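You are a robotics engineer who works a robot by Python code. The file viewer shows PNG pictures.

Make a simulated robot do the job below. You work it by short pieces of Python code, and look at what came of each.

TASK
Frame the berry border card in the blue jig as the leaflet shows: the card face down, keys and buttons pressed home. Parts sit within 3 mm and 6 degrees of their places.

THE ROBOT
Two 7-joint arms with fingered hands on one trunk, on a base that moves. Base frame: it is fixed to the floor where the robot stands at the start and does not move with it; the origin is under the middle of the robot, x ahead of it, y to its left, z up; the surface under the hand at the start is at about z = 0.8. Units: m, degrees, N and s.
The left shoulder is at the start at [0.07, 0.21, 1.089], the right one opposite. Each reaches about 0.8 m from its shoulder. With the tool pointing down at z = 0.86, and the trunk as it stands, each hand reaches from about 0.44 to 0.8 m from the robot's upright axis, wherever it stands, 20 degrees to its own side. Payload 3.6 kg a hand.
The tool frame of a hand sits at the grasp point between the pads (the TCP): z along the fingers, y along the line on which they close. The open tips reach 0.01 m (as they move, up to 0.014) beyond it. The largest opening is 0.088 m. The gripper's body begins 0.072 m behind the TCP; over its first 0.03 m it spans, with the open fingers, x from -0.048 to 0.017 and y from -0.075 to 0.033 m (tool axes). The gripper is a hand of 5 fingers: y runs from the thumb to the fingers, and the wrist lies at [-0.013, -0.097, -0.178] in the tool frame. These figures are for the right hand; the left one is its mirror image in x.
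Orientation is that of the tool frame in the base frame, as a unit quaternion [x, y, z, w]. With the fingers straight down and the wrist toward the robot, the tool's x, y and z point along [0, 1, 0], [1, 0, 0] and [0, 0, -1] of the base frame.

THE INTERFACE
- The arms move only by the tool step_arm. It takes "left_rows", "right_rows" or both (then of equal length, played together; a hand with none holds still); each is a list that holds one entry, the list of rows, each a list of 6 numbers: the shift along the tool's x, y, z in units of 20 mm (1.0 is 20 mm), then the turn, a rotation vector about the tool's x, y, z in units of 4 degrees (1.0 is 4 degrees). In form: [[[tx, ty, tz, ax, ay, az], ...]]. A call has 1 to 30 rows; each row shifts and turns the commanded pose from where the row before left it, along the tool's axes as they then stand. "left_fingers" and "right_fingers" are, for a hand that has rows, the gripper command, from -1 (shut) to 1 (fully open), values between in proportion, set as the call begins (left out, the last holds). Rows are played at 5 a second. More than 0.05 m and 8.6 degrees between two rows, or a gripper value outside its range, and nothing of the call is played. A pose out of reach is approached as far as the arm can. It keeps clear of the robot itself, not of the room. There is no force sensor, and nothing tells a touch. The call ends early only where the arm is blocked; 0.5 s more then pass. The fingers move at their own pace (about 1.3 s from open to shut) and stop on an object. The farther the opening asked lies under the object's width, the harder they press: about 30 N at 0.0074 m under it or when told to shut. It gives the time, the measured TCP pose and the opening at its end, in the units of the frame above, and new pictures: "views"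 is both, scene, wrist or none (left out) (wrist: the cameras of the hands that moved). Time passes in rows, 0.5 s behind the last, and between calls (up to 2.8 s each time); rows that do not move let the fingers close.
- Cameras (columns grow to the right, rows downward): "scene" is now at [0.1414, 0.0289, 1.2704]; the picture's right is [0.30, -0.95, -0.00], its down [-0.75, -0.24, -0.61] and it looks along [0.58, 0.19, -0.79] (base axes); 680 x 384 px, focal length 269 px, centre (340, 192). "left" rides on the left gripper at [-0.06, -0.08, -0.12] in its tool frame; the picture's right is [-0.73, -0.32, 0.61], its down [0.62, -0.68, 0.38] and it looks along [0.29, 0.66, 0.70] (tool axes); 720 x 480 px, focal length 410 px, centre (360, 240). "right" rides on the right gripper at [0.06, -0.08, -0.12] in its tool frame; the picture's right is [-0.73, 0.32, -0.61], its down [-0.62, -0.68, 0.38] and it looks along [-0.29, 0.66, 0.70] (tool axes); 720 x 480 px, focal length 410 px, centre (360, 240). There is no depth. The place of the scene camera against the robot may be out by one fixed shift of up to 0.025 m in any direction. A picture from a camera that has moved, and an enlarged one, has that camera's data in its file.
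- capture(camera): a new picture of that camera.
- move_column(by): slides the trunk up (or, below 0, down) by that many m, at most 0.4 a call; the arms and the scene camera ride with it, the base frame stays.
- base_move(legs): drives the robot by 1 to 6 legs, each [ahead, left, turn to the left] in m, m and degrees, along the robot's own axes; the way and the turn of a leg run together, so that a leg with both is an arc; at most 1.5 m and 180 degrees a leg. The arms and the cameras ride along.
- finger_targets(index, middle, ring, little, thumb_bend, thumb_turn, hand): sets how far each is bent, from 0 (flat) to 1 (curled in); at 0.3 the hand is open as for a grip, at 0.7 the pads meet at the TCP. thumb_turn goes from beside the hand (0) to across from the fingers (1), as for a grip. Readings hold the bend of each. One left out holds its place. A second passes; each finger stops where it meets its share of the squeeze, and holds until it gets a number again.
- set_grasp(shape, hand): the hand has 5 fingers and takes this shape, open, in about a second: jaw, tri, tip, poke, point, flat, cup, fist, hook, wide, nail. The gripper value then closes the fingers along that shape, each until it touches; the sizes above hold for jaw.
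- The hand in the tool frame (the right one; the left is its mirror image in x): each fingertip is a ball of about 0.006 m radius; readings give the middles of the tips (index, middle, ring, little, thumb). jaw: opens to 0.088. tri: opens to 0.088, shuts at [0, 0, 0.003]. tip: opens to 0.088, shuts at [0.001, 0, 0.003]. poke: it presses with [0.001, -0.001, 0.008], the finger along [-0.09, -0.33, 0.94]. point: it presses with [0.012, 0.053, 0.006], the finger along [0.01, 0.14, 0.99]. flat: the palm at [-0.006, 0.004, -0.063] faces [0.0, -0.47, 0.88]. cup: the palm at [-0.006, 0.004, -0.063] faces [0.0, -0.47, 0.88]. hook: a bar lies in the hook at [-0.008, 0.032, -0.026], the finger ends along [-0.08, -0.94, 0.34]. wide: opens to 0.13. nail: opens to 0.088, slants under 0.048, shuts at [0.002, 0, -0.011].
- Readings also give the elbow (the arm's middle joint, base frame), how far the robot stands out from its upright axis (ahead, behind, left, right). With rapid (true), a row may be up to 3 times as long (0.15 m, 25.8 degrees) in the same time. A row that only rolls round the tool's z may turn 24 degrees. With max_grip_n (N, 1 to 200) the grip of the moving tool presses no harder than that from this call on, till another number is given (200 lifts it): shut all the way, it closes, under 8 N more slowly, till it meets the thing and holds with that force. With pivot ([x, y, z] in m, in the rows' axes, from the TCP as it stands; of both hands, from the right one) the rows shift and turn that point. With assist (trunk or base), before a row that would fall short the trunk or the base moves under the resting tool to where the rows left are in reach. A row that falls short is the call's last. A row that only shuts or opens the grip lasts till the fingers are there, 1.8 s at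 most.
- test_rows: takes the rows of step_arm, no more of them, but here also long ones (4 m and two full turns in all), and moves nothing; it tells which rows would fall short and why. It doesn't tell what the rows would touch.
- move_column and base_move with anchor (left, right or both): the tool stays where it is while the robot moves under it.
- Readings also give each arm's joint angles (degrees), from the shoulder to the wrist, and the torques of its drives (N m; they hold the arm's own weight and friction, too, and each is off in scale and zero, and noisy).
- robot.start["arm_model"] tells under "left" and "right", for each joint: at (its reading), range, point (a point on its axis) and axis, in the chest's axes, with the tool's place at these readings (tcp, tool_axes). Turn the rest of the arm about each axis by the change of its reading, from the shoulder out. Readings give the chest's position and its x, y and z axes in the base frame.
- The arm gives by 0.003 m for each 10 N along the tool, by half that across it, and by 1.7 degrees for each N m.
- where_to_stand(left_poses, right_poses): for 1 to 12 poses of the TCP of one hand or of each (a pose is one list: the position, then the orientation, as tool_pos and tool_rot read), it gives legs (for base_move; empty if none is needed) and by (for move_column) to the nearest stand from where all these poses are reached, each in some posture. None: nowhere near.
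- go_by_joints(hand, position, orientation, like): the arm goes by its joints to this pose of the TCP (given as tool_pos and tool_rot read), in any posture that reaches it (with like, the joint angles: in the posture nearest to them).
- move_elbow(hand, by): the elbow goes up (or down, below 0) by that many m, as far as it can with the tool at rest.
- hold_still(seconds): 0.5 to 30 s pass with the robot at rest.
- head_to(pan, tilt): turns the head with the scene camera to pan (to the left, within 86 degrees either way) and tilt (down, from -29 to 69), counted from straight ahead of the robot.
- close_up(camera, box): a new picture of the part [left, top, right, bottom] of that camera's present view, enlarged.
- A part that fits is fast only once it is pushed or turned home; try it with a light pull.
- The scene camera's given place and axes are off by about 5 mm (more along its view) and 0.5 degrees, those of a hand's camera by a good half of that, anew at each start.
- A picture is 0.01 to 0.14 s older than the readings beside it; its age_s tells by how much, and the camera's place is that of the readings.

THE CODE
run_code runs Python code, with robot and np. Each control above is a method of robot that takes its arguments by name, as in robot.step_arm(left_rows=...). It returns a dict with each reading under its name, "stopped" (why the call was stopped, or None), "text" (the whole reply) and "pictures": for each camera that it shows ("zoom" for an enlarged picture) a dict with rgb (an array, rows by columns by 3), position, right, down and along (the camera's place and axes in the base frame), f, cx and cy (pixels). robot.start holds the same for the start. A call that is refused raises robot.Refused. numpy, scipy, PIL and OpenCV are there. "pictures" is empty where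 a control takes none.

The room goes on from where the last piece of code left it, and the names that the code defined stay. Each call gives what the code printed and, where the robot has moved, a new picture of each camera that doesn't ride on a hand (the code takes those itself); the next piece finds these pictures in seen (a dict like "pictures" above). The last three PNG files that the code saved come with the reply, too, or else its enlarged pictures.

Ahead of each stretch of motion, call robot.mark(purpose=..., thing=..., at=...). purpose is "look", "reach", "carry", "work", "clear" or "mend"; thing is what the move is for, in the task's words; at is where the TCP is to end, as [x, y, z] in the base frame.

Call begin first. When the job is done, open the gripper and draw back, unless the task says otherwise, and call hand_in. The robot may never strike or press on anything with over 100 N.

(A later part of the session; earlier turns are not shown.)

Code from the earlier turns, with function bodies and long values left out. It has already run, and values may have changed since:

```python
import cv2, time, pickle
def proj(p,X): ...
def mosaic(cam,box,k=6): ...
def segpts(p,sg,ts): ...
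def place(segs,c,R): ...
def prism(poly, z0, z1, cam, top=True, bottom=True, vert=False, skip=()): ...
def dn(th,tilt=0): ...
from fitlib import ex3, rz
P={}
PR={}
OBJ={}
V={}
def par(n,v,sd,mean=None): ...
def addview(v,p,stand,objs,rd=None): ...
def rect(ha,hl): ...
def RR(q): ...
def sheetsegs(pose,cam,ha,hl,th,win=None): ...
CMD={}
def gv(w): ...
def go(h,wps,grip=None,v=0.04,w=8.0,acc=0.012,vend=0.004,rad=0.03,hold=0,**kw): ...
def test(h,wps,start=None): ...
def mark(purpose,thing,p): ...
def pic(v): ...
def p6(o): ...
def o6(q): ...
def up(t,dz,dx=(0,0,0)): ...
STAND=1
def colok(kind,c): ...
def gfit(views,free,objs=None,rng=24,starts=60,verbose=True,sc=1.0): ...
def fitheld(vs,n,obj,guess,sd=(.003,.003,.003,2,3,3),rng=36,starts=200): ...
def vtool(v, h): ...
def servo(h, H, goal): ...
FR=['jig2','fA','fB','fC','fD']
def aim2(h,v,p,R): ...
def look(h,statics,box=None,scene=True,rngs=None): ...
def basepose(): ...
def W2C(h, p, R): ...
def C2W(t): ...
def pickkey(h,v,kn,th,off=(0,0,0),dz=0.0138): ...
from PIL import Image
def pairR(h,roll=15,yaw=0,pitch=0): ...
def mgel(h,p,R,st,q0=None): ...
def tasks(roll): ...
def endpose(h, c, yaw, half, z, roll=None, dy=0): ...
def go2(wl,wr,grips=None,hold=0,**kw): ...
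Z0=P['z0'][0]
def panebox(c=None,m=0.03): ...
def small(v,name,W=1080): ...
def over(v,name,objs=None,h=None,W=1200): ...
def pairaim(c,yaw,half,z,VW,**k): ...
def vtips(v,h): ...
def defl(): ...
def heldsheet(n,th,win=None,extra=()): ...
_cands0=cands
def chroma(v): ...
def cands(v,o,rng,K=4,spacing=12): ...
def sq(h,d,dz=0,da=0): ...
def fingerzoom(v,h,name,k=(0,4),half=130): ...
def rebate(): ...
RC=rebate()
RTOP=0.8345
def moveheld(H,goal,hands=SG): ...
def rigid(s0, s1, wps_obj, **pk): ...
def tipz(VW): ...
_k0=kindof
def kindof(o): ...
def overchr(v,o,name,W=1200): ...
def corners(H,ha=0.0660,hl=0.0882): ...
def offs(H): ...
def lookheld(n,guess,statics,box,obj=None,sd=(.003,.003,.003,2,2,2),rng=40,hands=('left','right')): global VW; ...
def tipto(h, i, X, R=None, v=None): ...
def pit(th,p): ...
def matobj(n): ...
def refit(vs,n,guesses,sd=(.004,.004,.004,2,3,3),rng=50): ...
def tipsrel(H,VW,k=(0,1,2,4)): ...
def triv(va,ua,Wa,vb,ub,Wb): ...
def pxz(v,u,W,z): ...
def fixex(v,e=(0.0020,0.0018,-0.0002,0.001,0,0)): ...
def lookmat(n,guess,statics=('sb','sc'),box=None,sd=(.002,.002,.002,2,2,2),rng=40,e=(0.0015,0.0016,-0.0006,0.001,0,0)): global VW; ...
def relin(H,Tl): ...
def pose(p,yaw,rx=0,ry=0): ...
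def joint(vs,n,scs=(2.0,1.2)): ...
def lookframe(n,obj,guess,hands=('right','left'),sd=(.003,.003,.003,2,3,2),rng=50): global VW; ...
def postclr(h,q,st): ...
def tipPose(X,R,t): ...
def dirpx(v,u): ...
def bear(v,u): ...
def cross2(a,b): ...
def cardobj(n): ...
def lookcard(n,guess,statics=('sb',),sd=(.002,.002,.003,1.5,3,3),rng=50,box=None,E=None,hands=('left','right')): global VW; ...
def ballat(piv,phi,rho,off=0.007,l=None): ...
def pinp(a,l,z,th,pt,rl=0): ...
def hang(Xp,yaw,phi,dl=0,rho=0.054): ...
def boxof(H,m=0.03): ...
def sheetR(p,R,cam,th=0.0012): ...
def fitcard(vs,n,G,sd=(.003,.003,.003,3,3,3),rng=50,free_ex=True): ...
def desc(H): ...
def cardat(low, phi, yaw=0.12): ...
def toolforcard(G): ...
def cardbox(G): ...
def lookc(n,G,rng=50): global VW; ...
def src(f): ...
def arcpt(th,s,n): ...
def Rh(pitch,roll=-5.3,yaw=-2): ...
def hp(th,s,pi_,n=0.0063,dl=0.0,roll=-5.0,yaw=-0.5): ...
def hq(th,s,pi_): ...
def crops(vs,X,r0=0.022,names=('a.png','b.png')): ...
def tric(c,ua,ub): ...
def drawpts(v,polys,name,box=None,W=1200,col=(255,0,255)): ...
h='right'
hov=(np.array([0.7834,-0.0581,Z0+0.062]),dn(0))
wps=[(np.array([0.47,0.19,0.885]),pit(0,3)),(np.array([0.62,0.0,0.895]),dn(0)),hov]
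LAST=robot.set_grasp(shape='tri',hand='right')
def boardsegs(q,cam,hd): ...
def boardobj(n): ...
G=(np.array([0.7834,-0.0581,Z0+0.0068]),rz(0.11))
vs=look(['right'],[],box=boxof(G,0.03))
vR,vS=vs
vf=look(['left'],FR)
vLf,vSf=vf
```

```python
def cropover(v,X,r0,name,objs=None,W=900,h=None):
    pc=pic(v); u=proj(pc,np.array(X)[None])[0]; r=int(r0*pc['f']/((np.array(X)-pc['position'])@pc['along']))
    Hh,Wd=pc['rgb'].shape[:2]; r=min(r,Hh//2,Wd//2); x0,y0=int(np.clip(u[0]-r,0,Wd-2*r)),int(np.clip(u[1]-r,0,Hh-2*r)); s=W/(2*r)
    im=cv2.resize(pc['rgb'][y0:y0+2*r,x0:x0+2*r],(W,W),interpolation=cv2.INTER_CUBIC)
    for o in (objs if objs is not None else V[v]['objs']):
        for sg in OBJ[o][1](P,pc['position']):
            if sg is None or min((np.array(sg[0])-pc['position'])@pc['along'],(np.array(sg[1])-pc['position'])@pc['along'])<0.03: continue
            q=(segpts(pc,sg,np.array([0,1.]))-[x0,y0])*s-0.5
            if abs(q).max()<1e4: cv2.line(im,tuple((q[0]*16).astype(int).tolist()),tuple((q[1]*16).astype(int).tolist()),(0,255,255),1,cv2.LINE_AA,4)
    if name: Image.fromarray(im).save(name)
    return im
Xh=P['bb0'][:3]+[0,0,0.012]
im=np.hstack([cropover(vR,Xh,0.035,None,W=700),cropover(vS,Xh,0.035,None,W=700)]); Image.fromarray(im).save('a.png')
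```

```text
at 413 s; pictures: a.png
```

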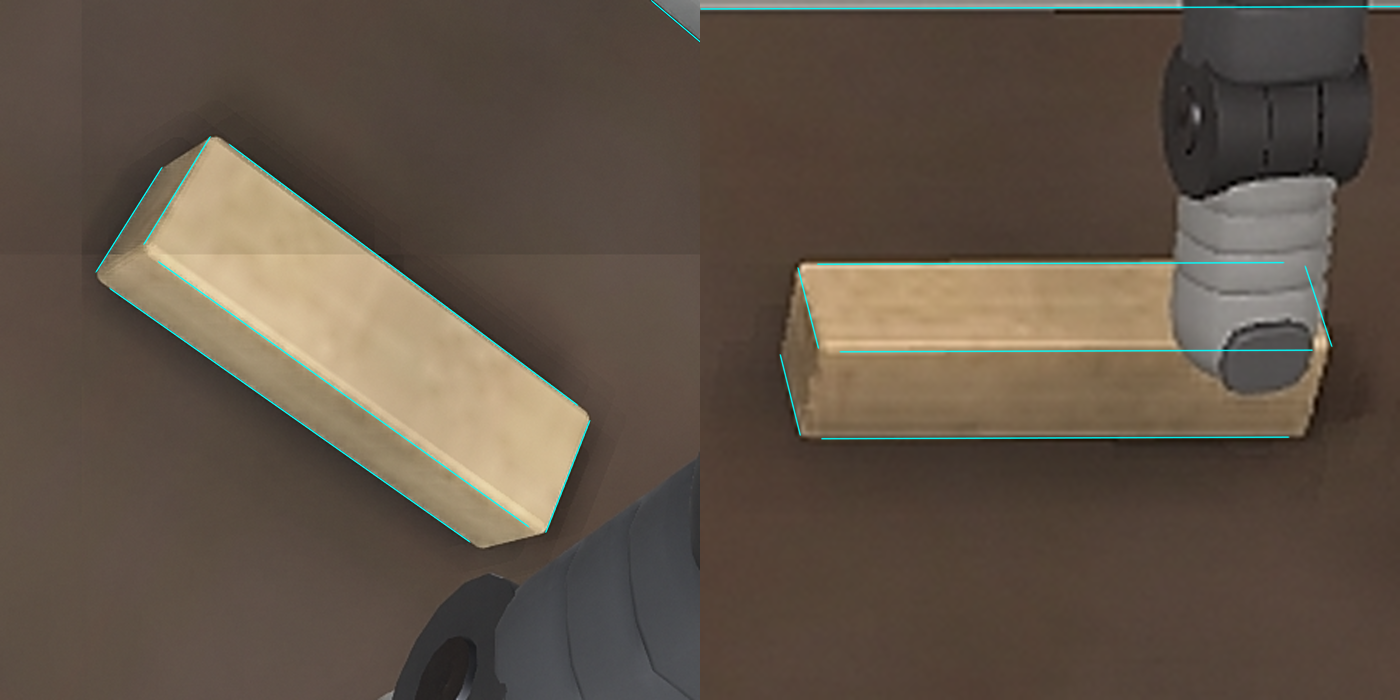

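```python
gp=aim2(h,vR,np.r_[P['bb0'][:2]+[0.0002,0],Z0+0.0242],dn(0.12)); print(gp[0])
go(h,[gp],grip=gv(0.032),v=0.012,vend=0.003,hold=1,max_grip_n=15)
vs=look(['right'],[],box=boxof(G,0.03))
for v in vs: V[v]['objs']=['bb0']
PR['ex_'+vs[0]]=(np.zeros(6),np.array([0.002]*3+[0.002]*3)); gfit(vs[:1],['ex_'+vs[0]],None,30,100)
print(P['ex_'+vs[0]].round(4)); tipsrel(o6(P['bb0']),{'right':vs[0]},(0,1,4)); print(vtool(vs[0],h)[0])
over(vs[0],'a.png',h='right')
```

```text
[ 0.7829 -0.0576  0.8325]
right t 416.9 pos [ 0.7824 -0.0582  0.8329] yaw 0.07 err mm [-0.5 -0.6  0.4] deg [-0.27 -0.21 -0.05] w 0.0313 q [96.1, 35.4, -119.3, 60.4, -99.1, 40.0, -135.3] stopped None
R128.bb0:140/148(0.3)
[ 0.0026  0.0015 -0.0012 -0.0005  0.001   0.0003]
right [[21.2, 7.9, 12.9], [21.3, -7.5, 12.5], [-22.3, -0.4, 12.9]] z [19.9 19.5 19.8]
[ 0.7839 -0.058   0.8314]
at 417 s; pictures: scene, a.png
```

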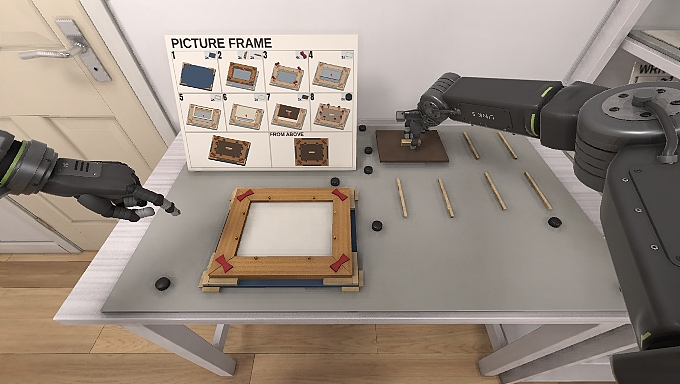

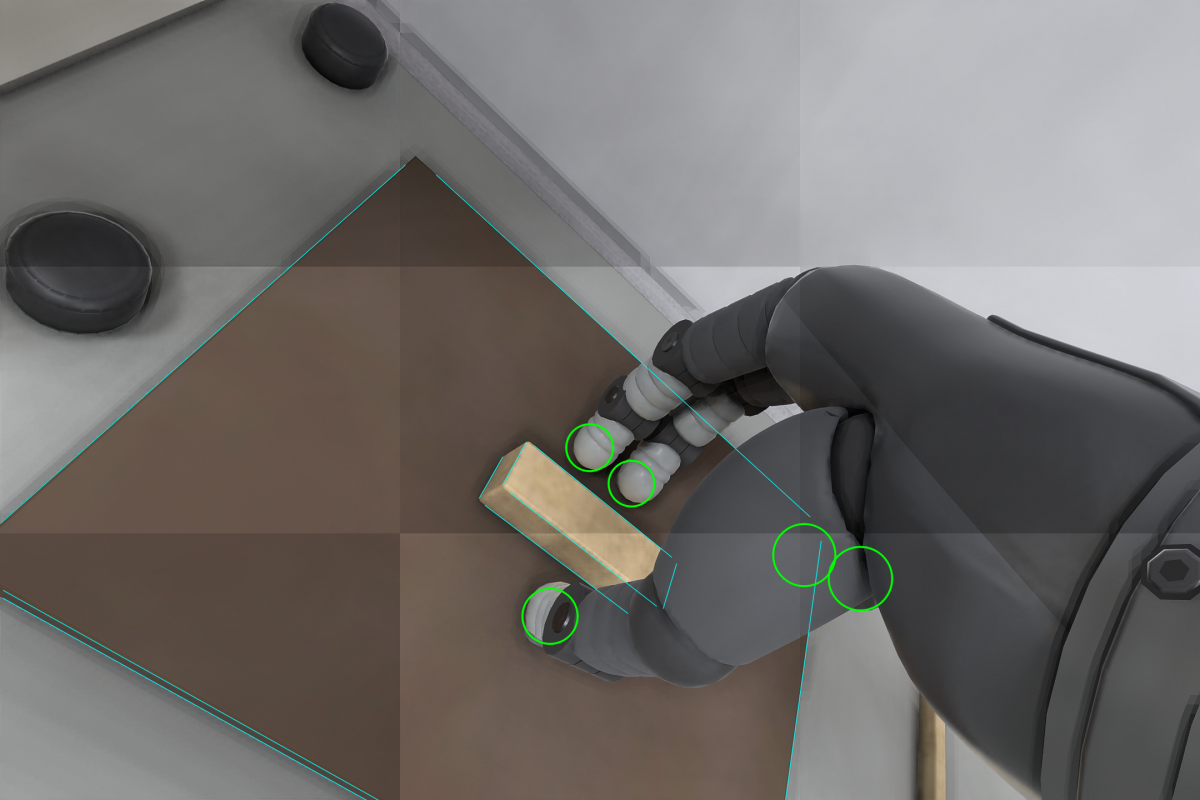

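```python
go(h,[up(CMD[h],0.0012)],grip=-1,v=0.002,hold=3,max_grip_n=15)
print(LAST['right_fingertips'])
mark('carry','backboard',np.r_[RC,RTOP-0.007+0.017])
go(h,[up(CMD[h],0.022,(-0.004,0,0))],v=0.01,vend=0.005)
G1=up(G,0.022,(-0.004,0,0))
vs=look(['right'],[],box=boxof(G1,0.03)); P['ex_'+vs[0]]=P['ex_R128'].copy()
Hb=fitheld(vs[:1],'bb1',(['bb1'],lambda P,cam:boardsegs(P['bb1'],cam,P['hdl']),2.0),G1)
tipsrel(Hb,{'right':vs[0]},(0,1,4))
over(vs[0],'a.png',h='right')
```

```text
right t 418.3 pos [ 0.7837 -0.0583  0.8351] yaw 0.07 err mm [ 0.8 -0.7  1.4] deg [-0.27 -0.21 -0.05] w 0.0088 q [96.2, 35.4, -119.3, 60.4, -99.1, 40.2, -135.4] stopped None
[[0.0083, 0.0092, 0.0028], [-0.0067, 0.0101, 0.0034], [-0.0205, -0.0064, -0.0484], [-0.0305, -0.0073, -0.0529], [0.0008, -0.0113, 0.0021]]
right t 420.0 pos [ 0.7776 -0.057   0.8573] yaw -0.02 err mm [-1.3  0.6  1.6] deg [-0.11 -0.23 -0.14] w 0.0076 q [99.9, 36.4, -120.8, 63.4, -98.0, 41.8, -134.7] stopped None
R129.bb1:119/135(0.3)
bb1 [ 0.7801 -0.0584  0.8371 -0.0285  0.3462  0.5831] sd [0.     0.     0.0001 0.0369 0.0495 0.0742] vs guess [ 0.75 -0.26 -0.29 -0.14  0.35  0.58]
right [[8.0, 9.9, 15.9], [8.9, -5.1, 15.4], [-12.5, 2.4, 16.4]] z [44.4 43.8 45. ]
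at 420 s; pictures: scene, a.png
```

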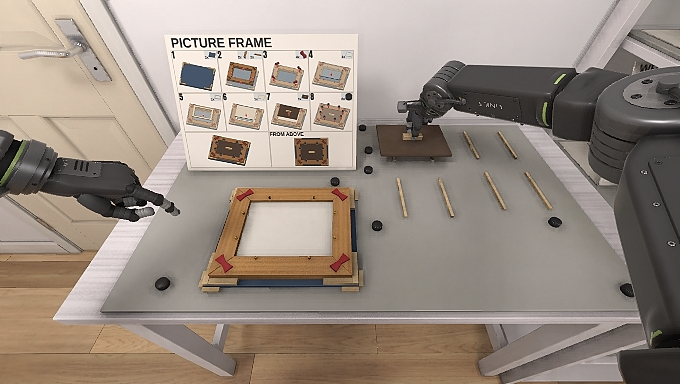

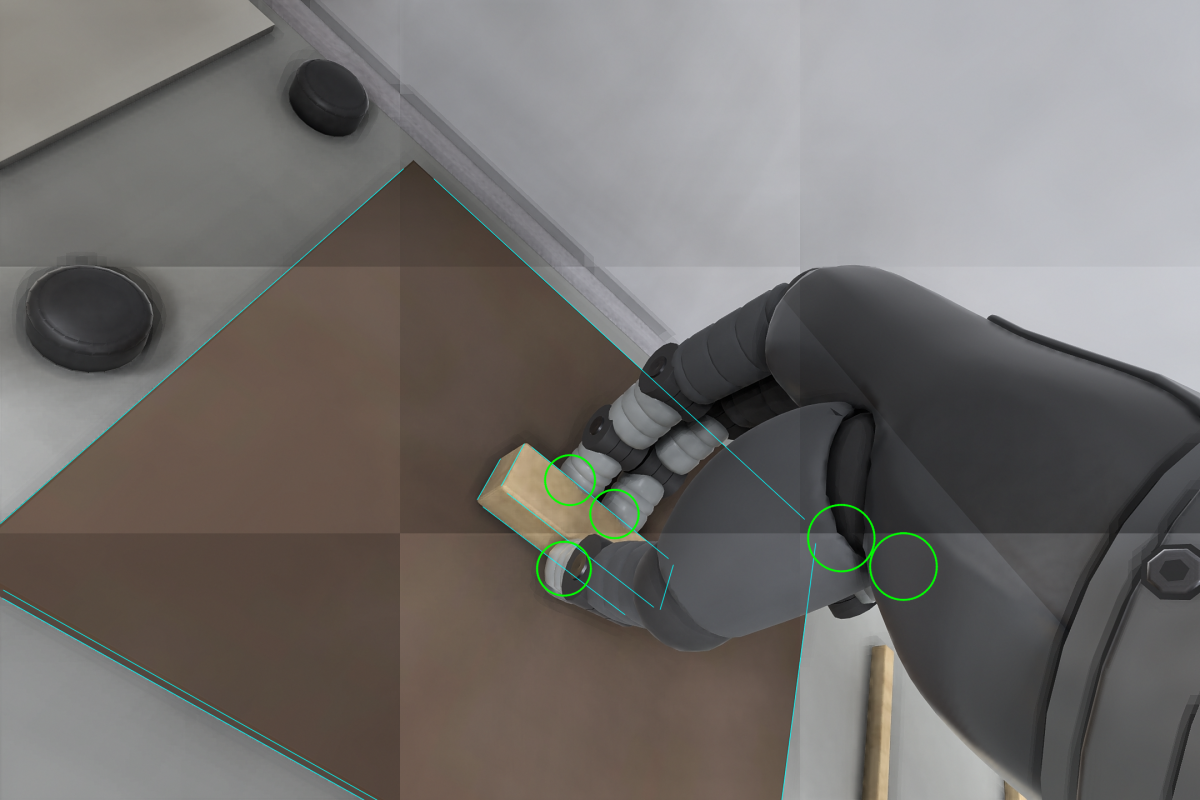

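```python
v1=vs[0]
vs=look(['right'],[],scene=False); P['ex_'+vs[0]]=P['ex_R128'].copy()
Hb2=fitheld(vs[:1],'bb2',(['bb2'],lambda P,cam:boardsegs(P['bb2'],cam,P['hdl']),2.0),Hb)
rd=V[vs[0]]['rd']; print(rd['right_opening'] if 'right_opening' in rd else [k for k in rd]); print(rd['time'] if 'time' in rd else '')
```

```text
R130.bb2:121/133(0.3)
bb2 [ 0.7801 -0.0584  0.8371 -0.0351  0.3487  0.5844] sd [0.     0.     0.0001 0.0367 0.0494 0.0737] vs guess [-0.   -0.   -0.01 -0.01  0.    0.  ]
['stopped', 'clock', 'left_tool_pos', 'left_tool_rot', 'left_width', 'left_shape', 'left_bend', 'left_fingertips', 'left_joint angles', 'left_joint torques', 'left_elbow', 'right_tool_pos', 'right_tool_rot', 'right_width', 'right_shape', 'right_bend', 'right_fingertips', 'right_joint angles', 'right_joint torques', 'right_elbow', "right joints allow a turn about the tool's z of", 'trunk travel left (down, up)', 'robot x, y, heading', 'stands out', 'chest position', 'chest axes', 'head pan, tilt']
at 420 s; pictures: 2845_zoom.png, 2846_zoom.png, 2847_zoom.png
```

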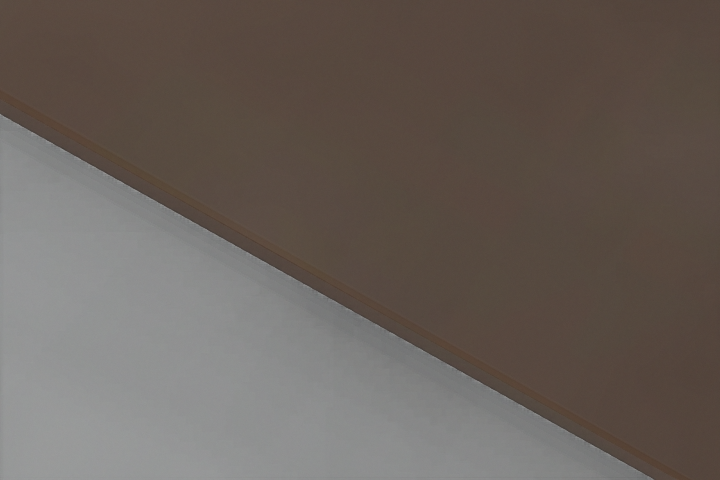

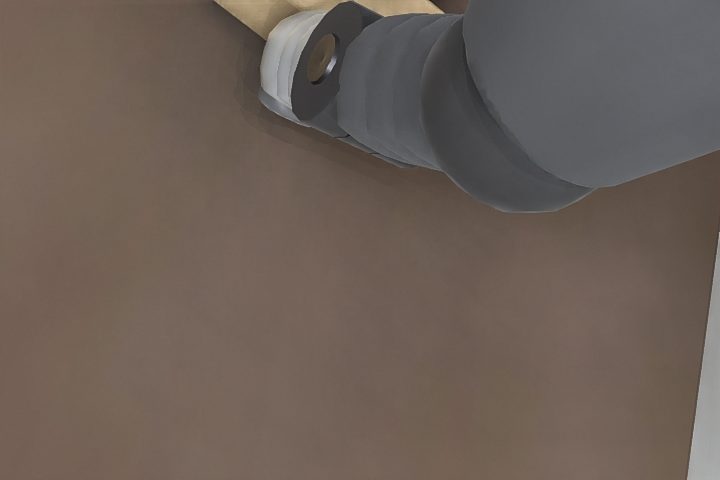

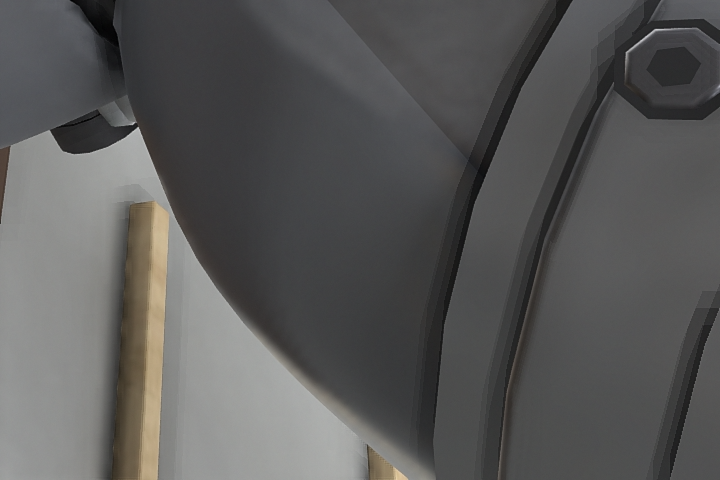

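```python
p_,R_=vtool(v1,h); relB=(R_.T@(Hb[0]-p_),R_.T@Hb[1]); print('rel',relB[0]*1000)
def toolfor(goal,rel): R=goal[1]@rel[1].T; return goal[0]-R@rel[0],R
goal=(np.r_[RC,RTOP+0.010],rz(0.12)); tg=toolfor(goal,relB); tg=(tg[0]-np.array([0.001,0.002,-0.001]),tg[1])
wps=[(np.array([0.72,-0.055,tg[0][2]+0.012]),tg[1]),(np.array([0.56,-0.02,tg[0][2]+0.014]),tg[1]),up(tg,0.012,(0,-0.02,0)),tg]
test(h,wps)
go(h,wps,v=0.035,acc=0.010,rad=0.08)
bobj=lambda n:([n],lambda P,cam:boardsegs(P[n],cam,P['hdl']),2.0)
vs,H=lookframe('bb3',bobj('bb3'),goal)
p_,R_=vtool(vs[0],h); print('rel',R_.T@(H[0]-p_)*1000); tipsrel(H,{'right':vs[0]},(0,1,4))
over(vs[0],'a.png'); over(vs[1],'b.png'); over(vs[2],'c.png')
```

```text
rel [-1.4774  0.951  18.6521]
every row is in reach
right fingertips at the last pose, as now bent (base frame): [[0.447, 0.354, 0.862], [0.45, 0.339, 0.862], [0.438, 0.323, 0.92], [0.44, 0.313, 0.924], [0.428, 0.341, 0.862]]
right t 424.6 pos [0.5062 0.2371 0.8639] yaw 0.08 err mm [ 0.9  0.7 -0.2] deg [-0.03  0.12 -0.04] w 0.0076 q [112.2, 5.9, -120.0, 110.4, -115.1, 72.2, -60.4] stopped None
R131 n 131 ex [2.2 2.7 0. ] [0.06 0.16 0.12]
L131 n 330 ex [0.8 0.4 0.5] [-0.1  -0.1  -0.04]
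S131 n 439 ex [-0.2  0.1 -0.2] [ 0.   -0.04  0.04]
R131.bb3:122/138(0.4) L131.bb3:140/166(0.5) S131.bb3:138/157(0.6)
bb3 [ 0.5054  0.2377  0.8453 -2.3635 -0.4994  0.0954] sd [0.     0.     0.     0.0278 0.0332 0.0479] vs guess [-2.14  0.89  0.83 -2.48 -0.5   0.1 ]
R131.jig2:27/35(0.2) R131.fA:45/46(0.4) R131.fB:8/8(0.2) R131.fC:11/12(0.3) R131.fD:33/38(0.7) R131.bb3:124/138(0.3) L131.jig2:92/106(0.2) L131.fA:81/88(0.4) L131.fB:22/29(0.2) L131.fC:78/110(0.6) L131.fD:21/21(0.2) L131.bb3:143/163(0.4) S131.jig2:120/148(0.7) S131.fA:39/48(0.2) S131.fB:84/103(0.6) S131.fC:127/138(0.4) S131.fD:22/30(0.9) S131.bb3:137/158(0.5)
[ 0.5054  0.2378  0.8453 -2.3616 -0.5013  0.1343] [[1.6, -2.0, 9.9], [-6.0, -1.8, 11.4], [-5.9, 3.9, 11.7], [1.7, 3.7, 10.2]]
rel [-1.1416 -2.1589 17.8781]
right [[10.7, 9.9, 15.2], [12.3, -5.0, 14.6], [-8.9, 1.6, 14.3]] z [51.8 51.3 50.9]
at 425 s; pictures: scene, a.png, b.png, c.png
```

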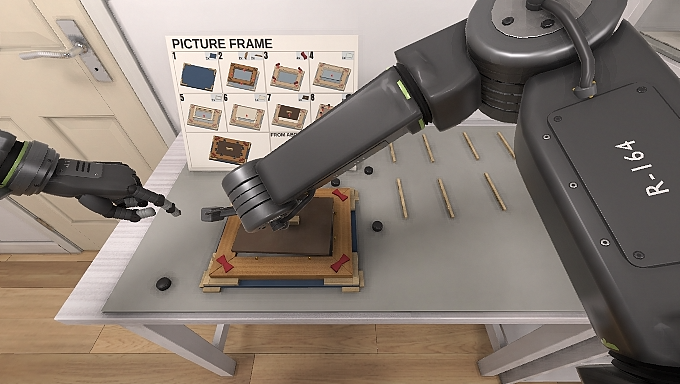

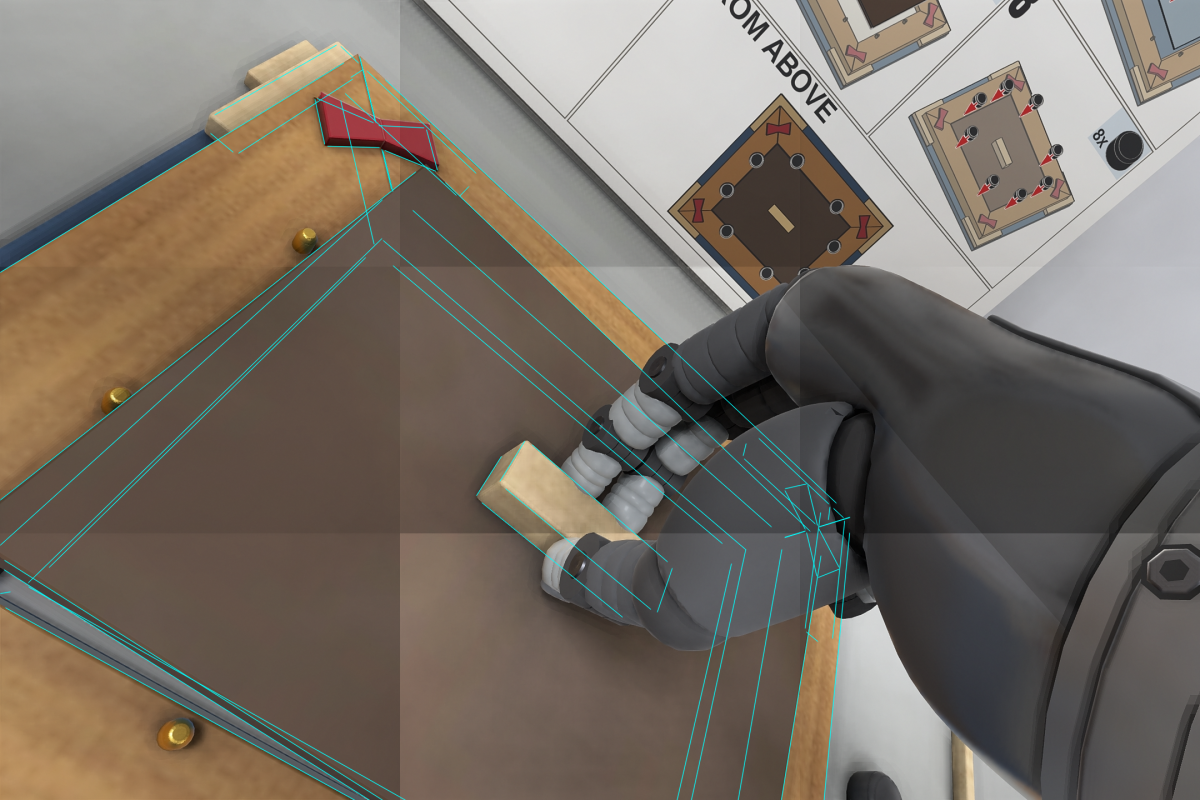

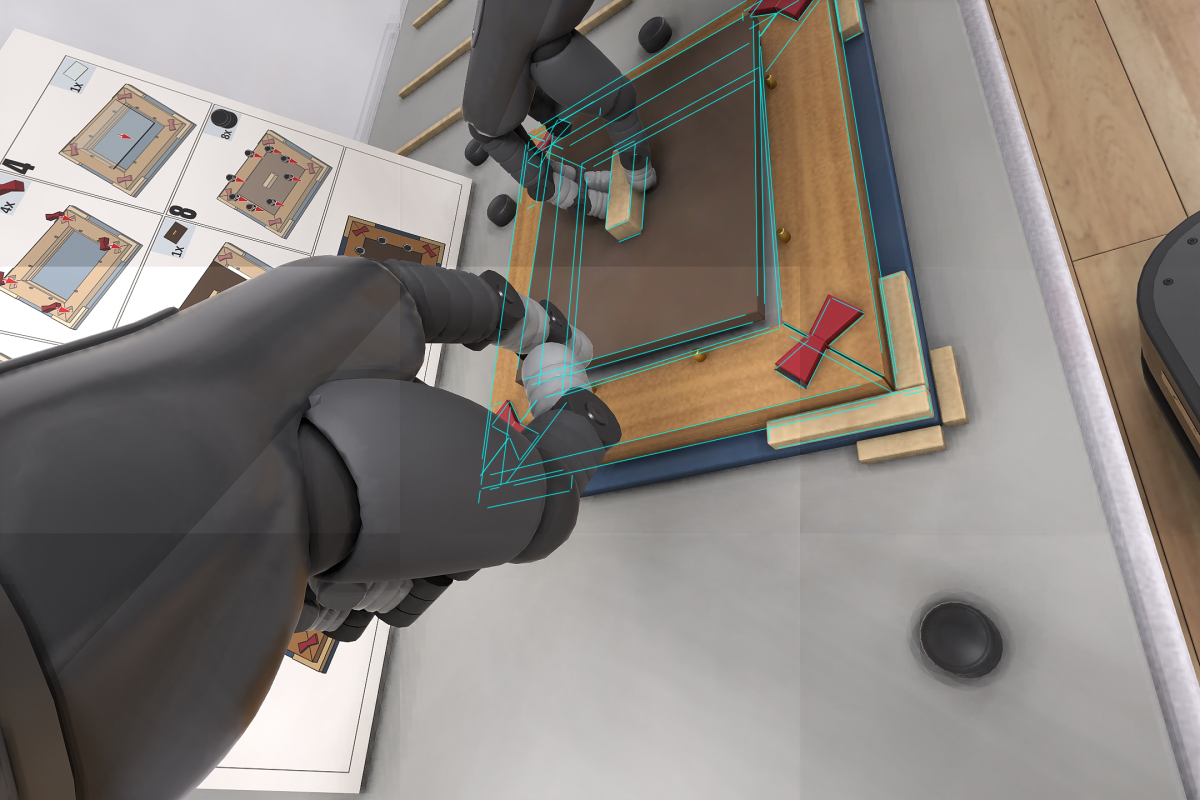

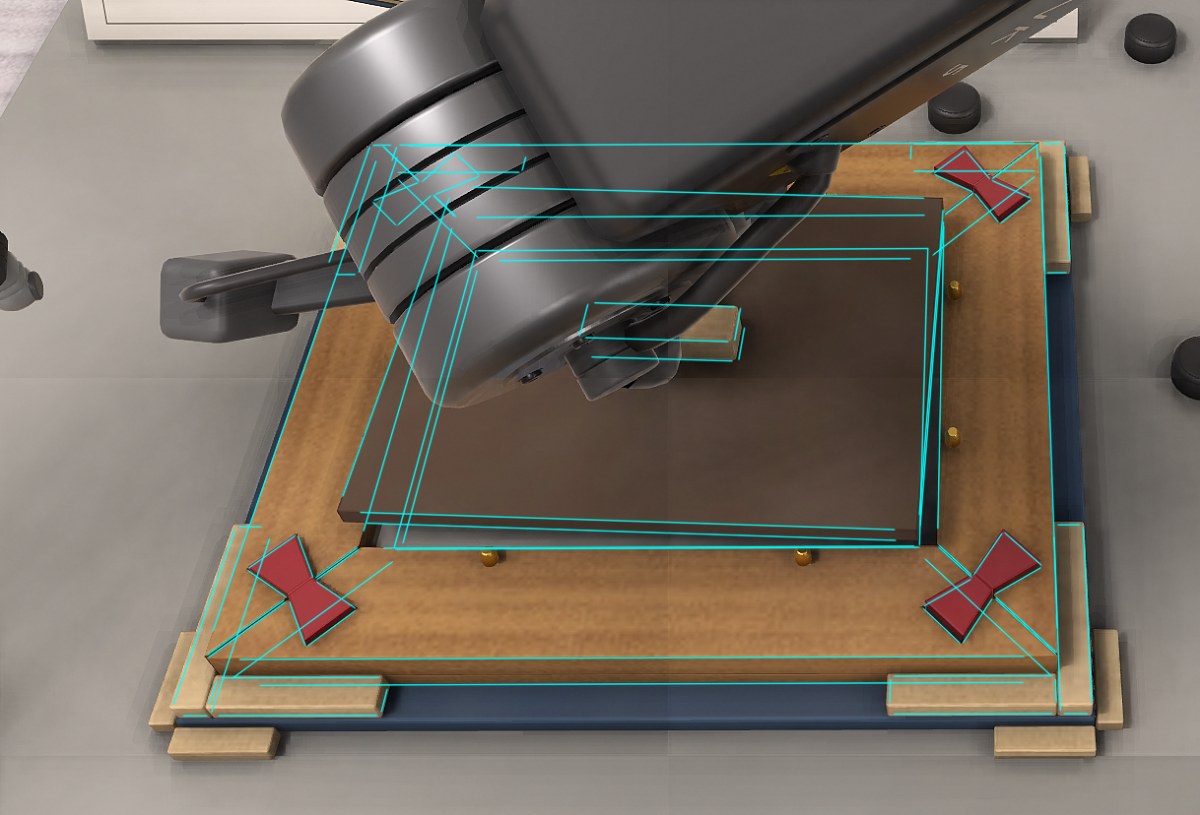

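```python
g1=(np.r_[RC,RTOP+0.0095],rz(0.12)); g2=(np.r_[RC,RTOP+0.003],rz(0.12))
go(h,[servo(h,H,g1),servo(h,H,g2)],v=0.004,w=1.5,vend=0.003,rad=0.002)
vs,H=lookframe('bb4',bobj('bb4'),g2)
p_,R_=vtool(vs[0],h); print('rel',R_.T@(H[0]-p_)*1000); tipsrel(H,{'right':vs[0]},(0,1,4))
over(vs[2],'c.png',objs=['bb4'])
```

```text
right t 425.8 pos [0.507  0.2357 0.8572] yaw 2.53 err mm [-0.5  0.4  0.9] deg [-0.09 -0.1  -0.07] w 0.0076 q [111.4, 6.8, -121.1, 111.2, -118.1, 70.3, -61.0] stopped None
R132 n 153 ex [2.7 3.1 0.3] [0.02 0.16 0.06]
L132 n 332 ex [1.  0.5 0.4] [-0.11 -0.1  -0.05]
S132 n 443 ex [-0.2  0.1 -0.2] [ 0.   -0.04  0.04]
R132.bb4:127/141(0.4) L132.bb4:149/169(0.3) S132.bb4:133/157(0.5)
bb4 [ 0.5078  0.236   0.838   0.0758 -0.0917 -0.2396] sd [0.     0.     0.     0.0276 0.0332 0.0494] vs guess [ 0.3  -0.79  0.54 -0.04 -0.09 -0.24]
R132.jig2:24/30(0.1) R132.fA:65/66(0.5) R132.fB:8/8(0.1) R132.fC:10/15(0.8) R132.fD:36/38(0.4) R132.bb4:124/140(0.5) L132.jig2:92/101(0.2) L132.fA:80/91(0.4) L132.fB:26/31(0.2) L132.fC:82/111(0.5) L132.fD:22/22(0.2) L132.bb4:149/170(0.3) S132.jig2:135/158(0.6) S132.fA:39/49(0.3) S132.fB:82/91(0.5) S132.fC:128/138(0.4) S132.fD:20/29(1.0) S132.bb4:136/161(0.5)
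[ 0.5079  0.236   0.838   0.0853 -0.097  -0.2113] [[0.4, -0.9, 3.6], [0.3, -0.9, 3.9], [0.3, -0.8, 3.4], [0.4, -0.8, 3.1]]
rel [-1.6892 -1.1185 18.8471]
right [[9.7, 10.4, 16.2], [11.2, -4.6, 15.6], [-10.0, 2.1, 15.2]] z [45.6 45.  44.6]
at 426 s; pictures: scene, c.png
```

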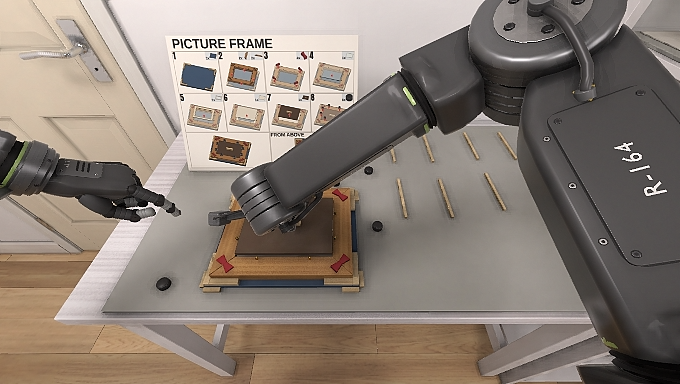

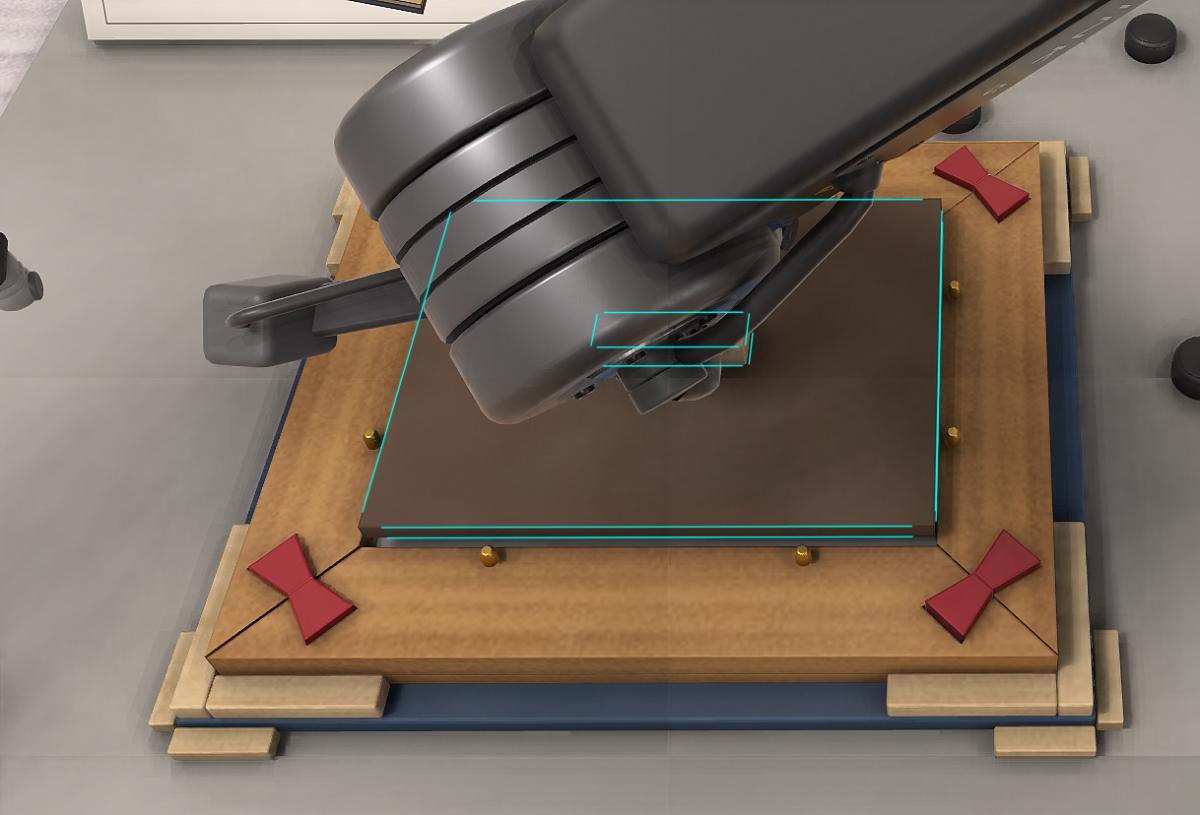

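```python
g1=(np.r_[RC+[0,0.0001],RTOP+0.002],rz(0.12)); g2=(np.r_[RC+[0,0.0001],RTOP-0.0078],rz(0.12))
go(h,[servo(h,H,g1),servo(h,H,g2)],v=0.0025,w=1.5,vend=0.002,rad=0.001)
vs,H=lookframe('bb5',bobj('bb5'),g2)
p_,R_=vtool(vs[0],h); print('rel',R_.T@(H[0]-p_)*1000); tipsrel(H,{'right':vs[0]},(0,1,4))
over(vs[0],'a.png',objs=['bb5']); over(vs[1],'b.png',objs=['bb5']); over(vs[2],'c.png',objs=[] or ['bb5'])
```

```text
right t 427.1 pos [0.5071 0.2377 0.8476] yaw 2.53 err mm [-0.1  1.5  2.6] deg [-0.24  0.1  -0.1 ] w 0.0076 q [110.1, 6.3, -121.8, 110.2, -118.8, 69.8, -60.8] stopped None
R133 n 159 ex [0.7 3.8 1.1] [-0.1  -0.09 -0.16]
L133 n 339 ex [0.9 0.5 0.2] [-0.13 -0.11 -0.04]
S133 n 448 ex [-0.   0.1 -0.3] [-0.   -0.03  0.03]
R133.bb5:116/142(0.6) L133.bb5:86/149(1.0) S133.bb5:91/146(0.9)
bb5 [ 0.5064  0.2363  0.8285  0.3097 -0.2151 -0.324 ] sd [0.     0.     0.     0.0292 0.0366 0.0534] vs guess [-1.11 -0.63  1.81  0.19 -0.22 -0.32]
R133.jig2:24/27(0.2) R133.fA:65/67(0.5) R133.fB:18/18(0.2) R133.fC:10/10(0.4) R133.fD:49/52(0.5) R133.bb5:125/137(0.4) L133.jig2:86/97(0.2) L133.fA:74/85(0.3) L133.fB:35/42(0.2) L133.fC:90/110(0.5) L133.fD:29/30(0.2) L133.bb5:118/162(0.6) S133.jig2:122/152(0.7) S133.fA:53/63(0.2) S133.fB:81/89(0.4) S133.fC:115/138(0.5) S133.fD:21/33(0.9) S133.bb5:119/149(0.5)
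[ 0.5083  0.2366  0.8275  0.5557 -0.0658  0.0615] [[0.1, 0.3, -7.2], [1.4, 0.3, -7.0], [1.4, -0.7, -6.8], [0.1, -0.7, -7.0]]
rel [-3.6103 -1.0431 19.8568]
right [[10.9, 11.1, 17.7], [10.6, -3.9, 17.3], [-10.5, 3.5, 16.5]] z [36.5 36.2 35.4]
at 427 s; pictures: scene, a.png, b.png, c.png
```

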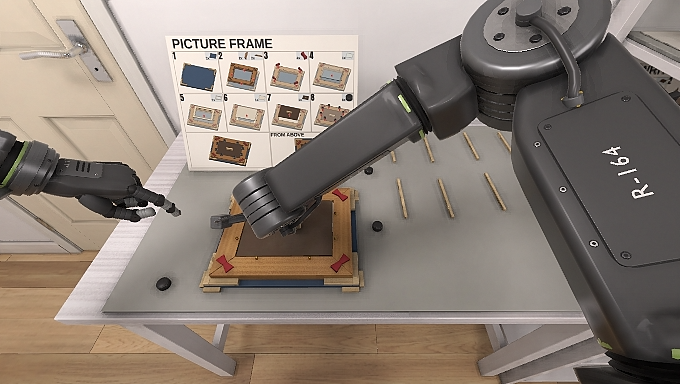

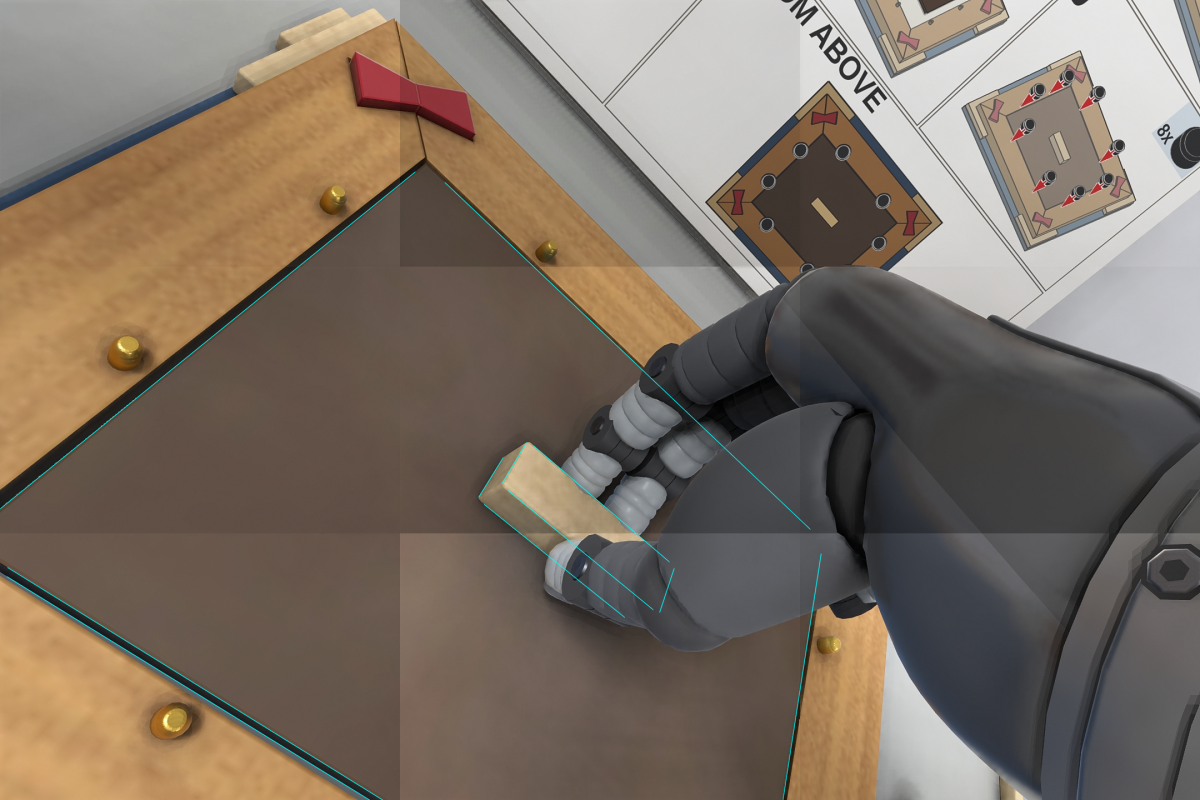

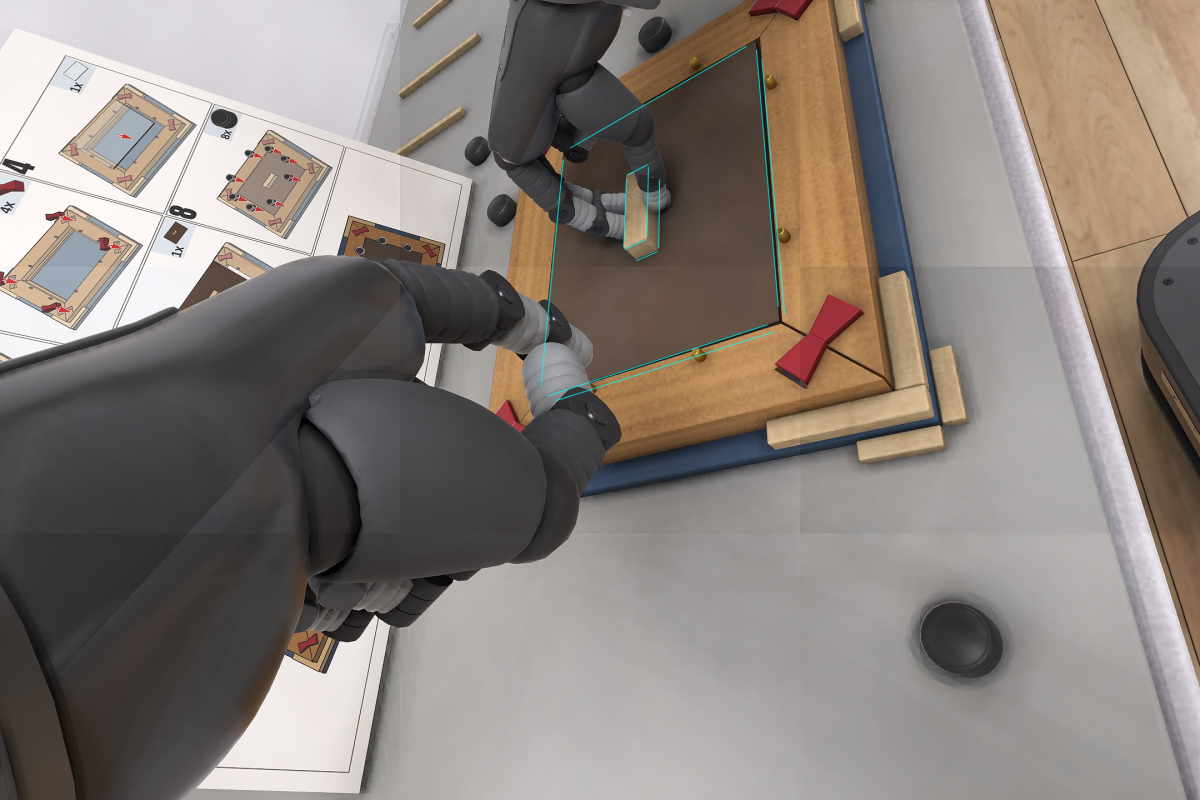

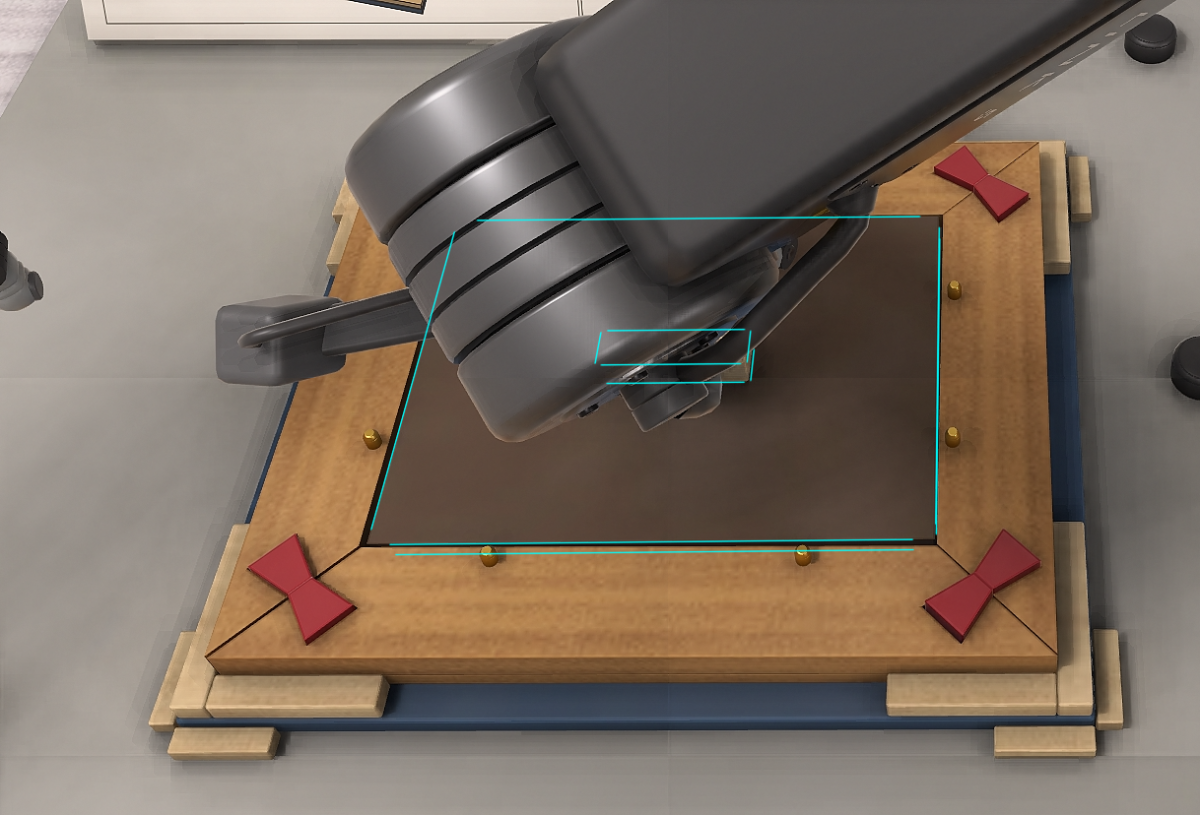

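```python
for k in ['R128','R129','R126','R133','L133','Sall']: print(k,V[k]['rgb'].shape)
ims=[V['R128']['rgb'][340:640,0:300],V['R129']['rgb'][420:720,10:310],V['R128']['rgb'][0:200,520:720],V['L133']['rgb'][1050:1250,1630:1830]]
Image.fromarray(np.hstack([cv2.resize(i,(450,450),interpolation=cv2.INTER_CUBIC) for i in ims])).save('a.png')
z=robot.close_up(camera='right',box=[660,60,720,130]); Image.fromarray(np.asarray(z['pictures']['zoom']['rgb'])).save('b.png')
z=robot.close_up(camera='right',box=[40,160,160,240]); a=np.asarray(z['pictures']['zoom']['rgb'])
z=robot.close_up(camera='right',box=[40,390,160,470]); b=np.asarray(z['pictures']['zoom']['rgb'])
Image.fromarray(np.hstack([a,b])).save('c.png')
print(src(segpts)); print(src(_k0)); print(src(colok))
```

```text
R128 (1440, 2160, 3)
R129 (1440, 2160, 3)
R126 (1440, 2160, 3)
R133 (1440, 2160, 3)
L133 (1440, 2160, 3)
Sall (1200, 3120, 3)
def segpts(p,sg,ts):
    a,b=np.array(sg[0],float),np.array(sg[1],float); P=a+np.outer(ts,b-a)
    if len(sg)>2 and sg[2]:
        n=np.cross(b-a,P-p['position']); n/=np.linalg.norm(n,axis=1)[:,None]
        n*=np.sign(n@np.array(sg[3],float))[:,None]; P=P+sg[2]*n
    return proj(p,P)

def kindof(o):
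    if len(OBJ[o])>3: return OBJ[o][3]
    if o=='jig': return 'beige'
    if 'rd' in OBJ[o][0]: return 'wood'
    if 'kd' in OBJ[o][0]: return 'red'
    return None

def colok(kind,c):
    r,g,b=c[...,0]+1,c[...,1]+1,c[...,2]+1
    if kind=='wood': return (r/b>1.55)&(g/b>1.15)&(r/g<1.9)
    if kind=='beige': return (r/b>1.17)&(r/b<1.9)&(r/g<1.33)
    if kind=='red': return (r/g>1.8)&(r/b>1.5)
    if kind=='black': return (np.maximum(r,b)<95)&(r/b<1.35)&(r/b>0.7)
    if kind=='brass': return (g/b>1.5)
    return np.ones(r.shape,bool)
at 427 s; pictures: a.png, b.png, c.png
```

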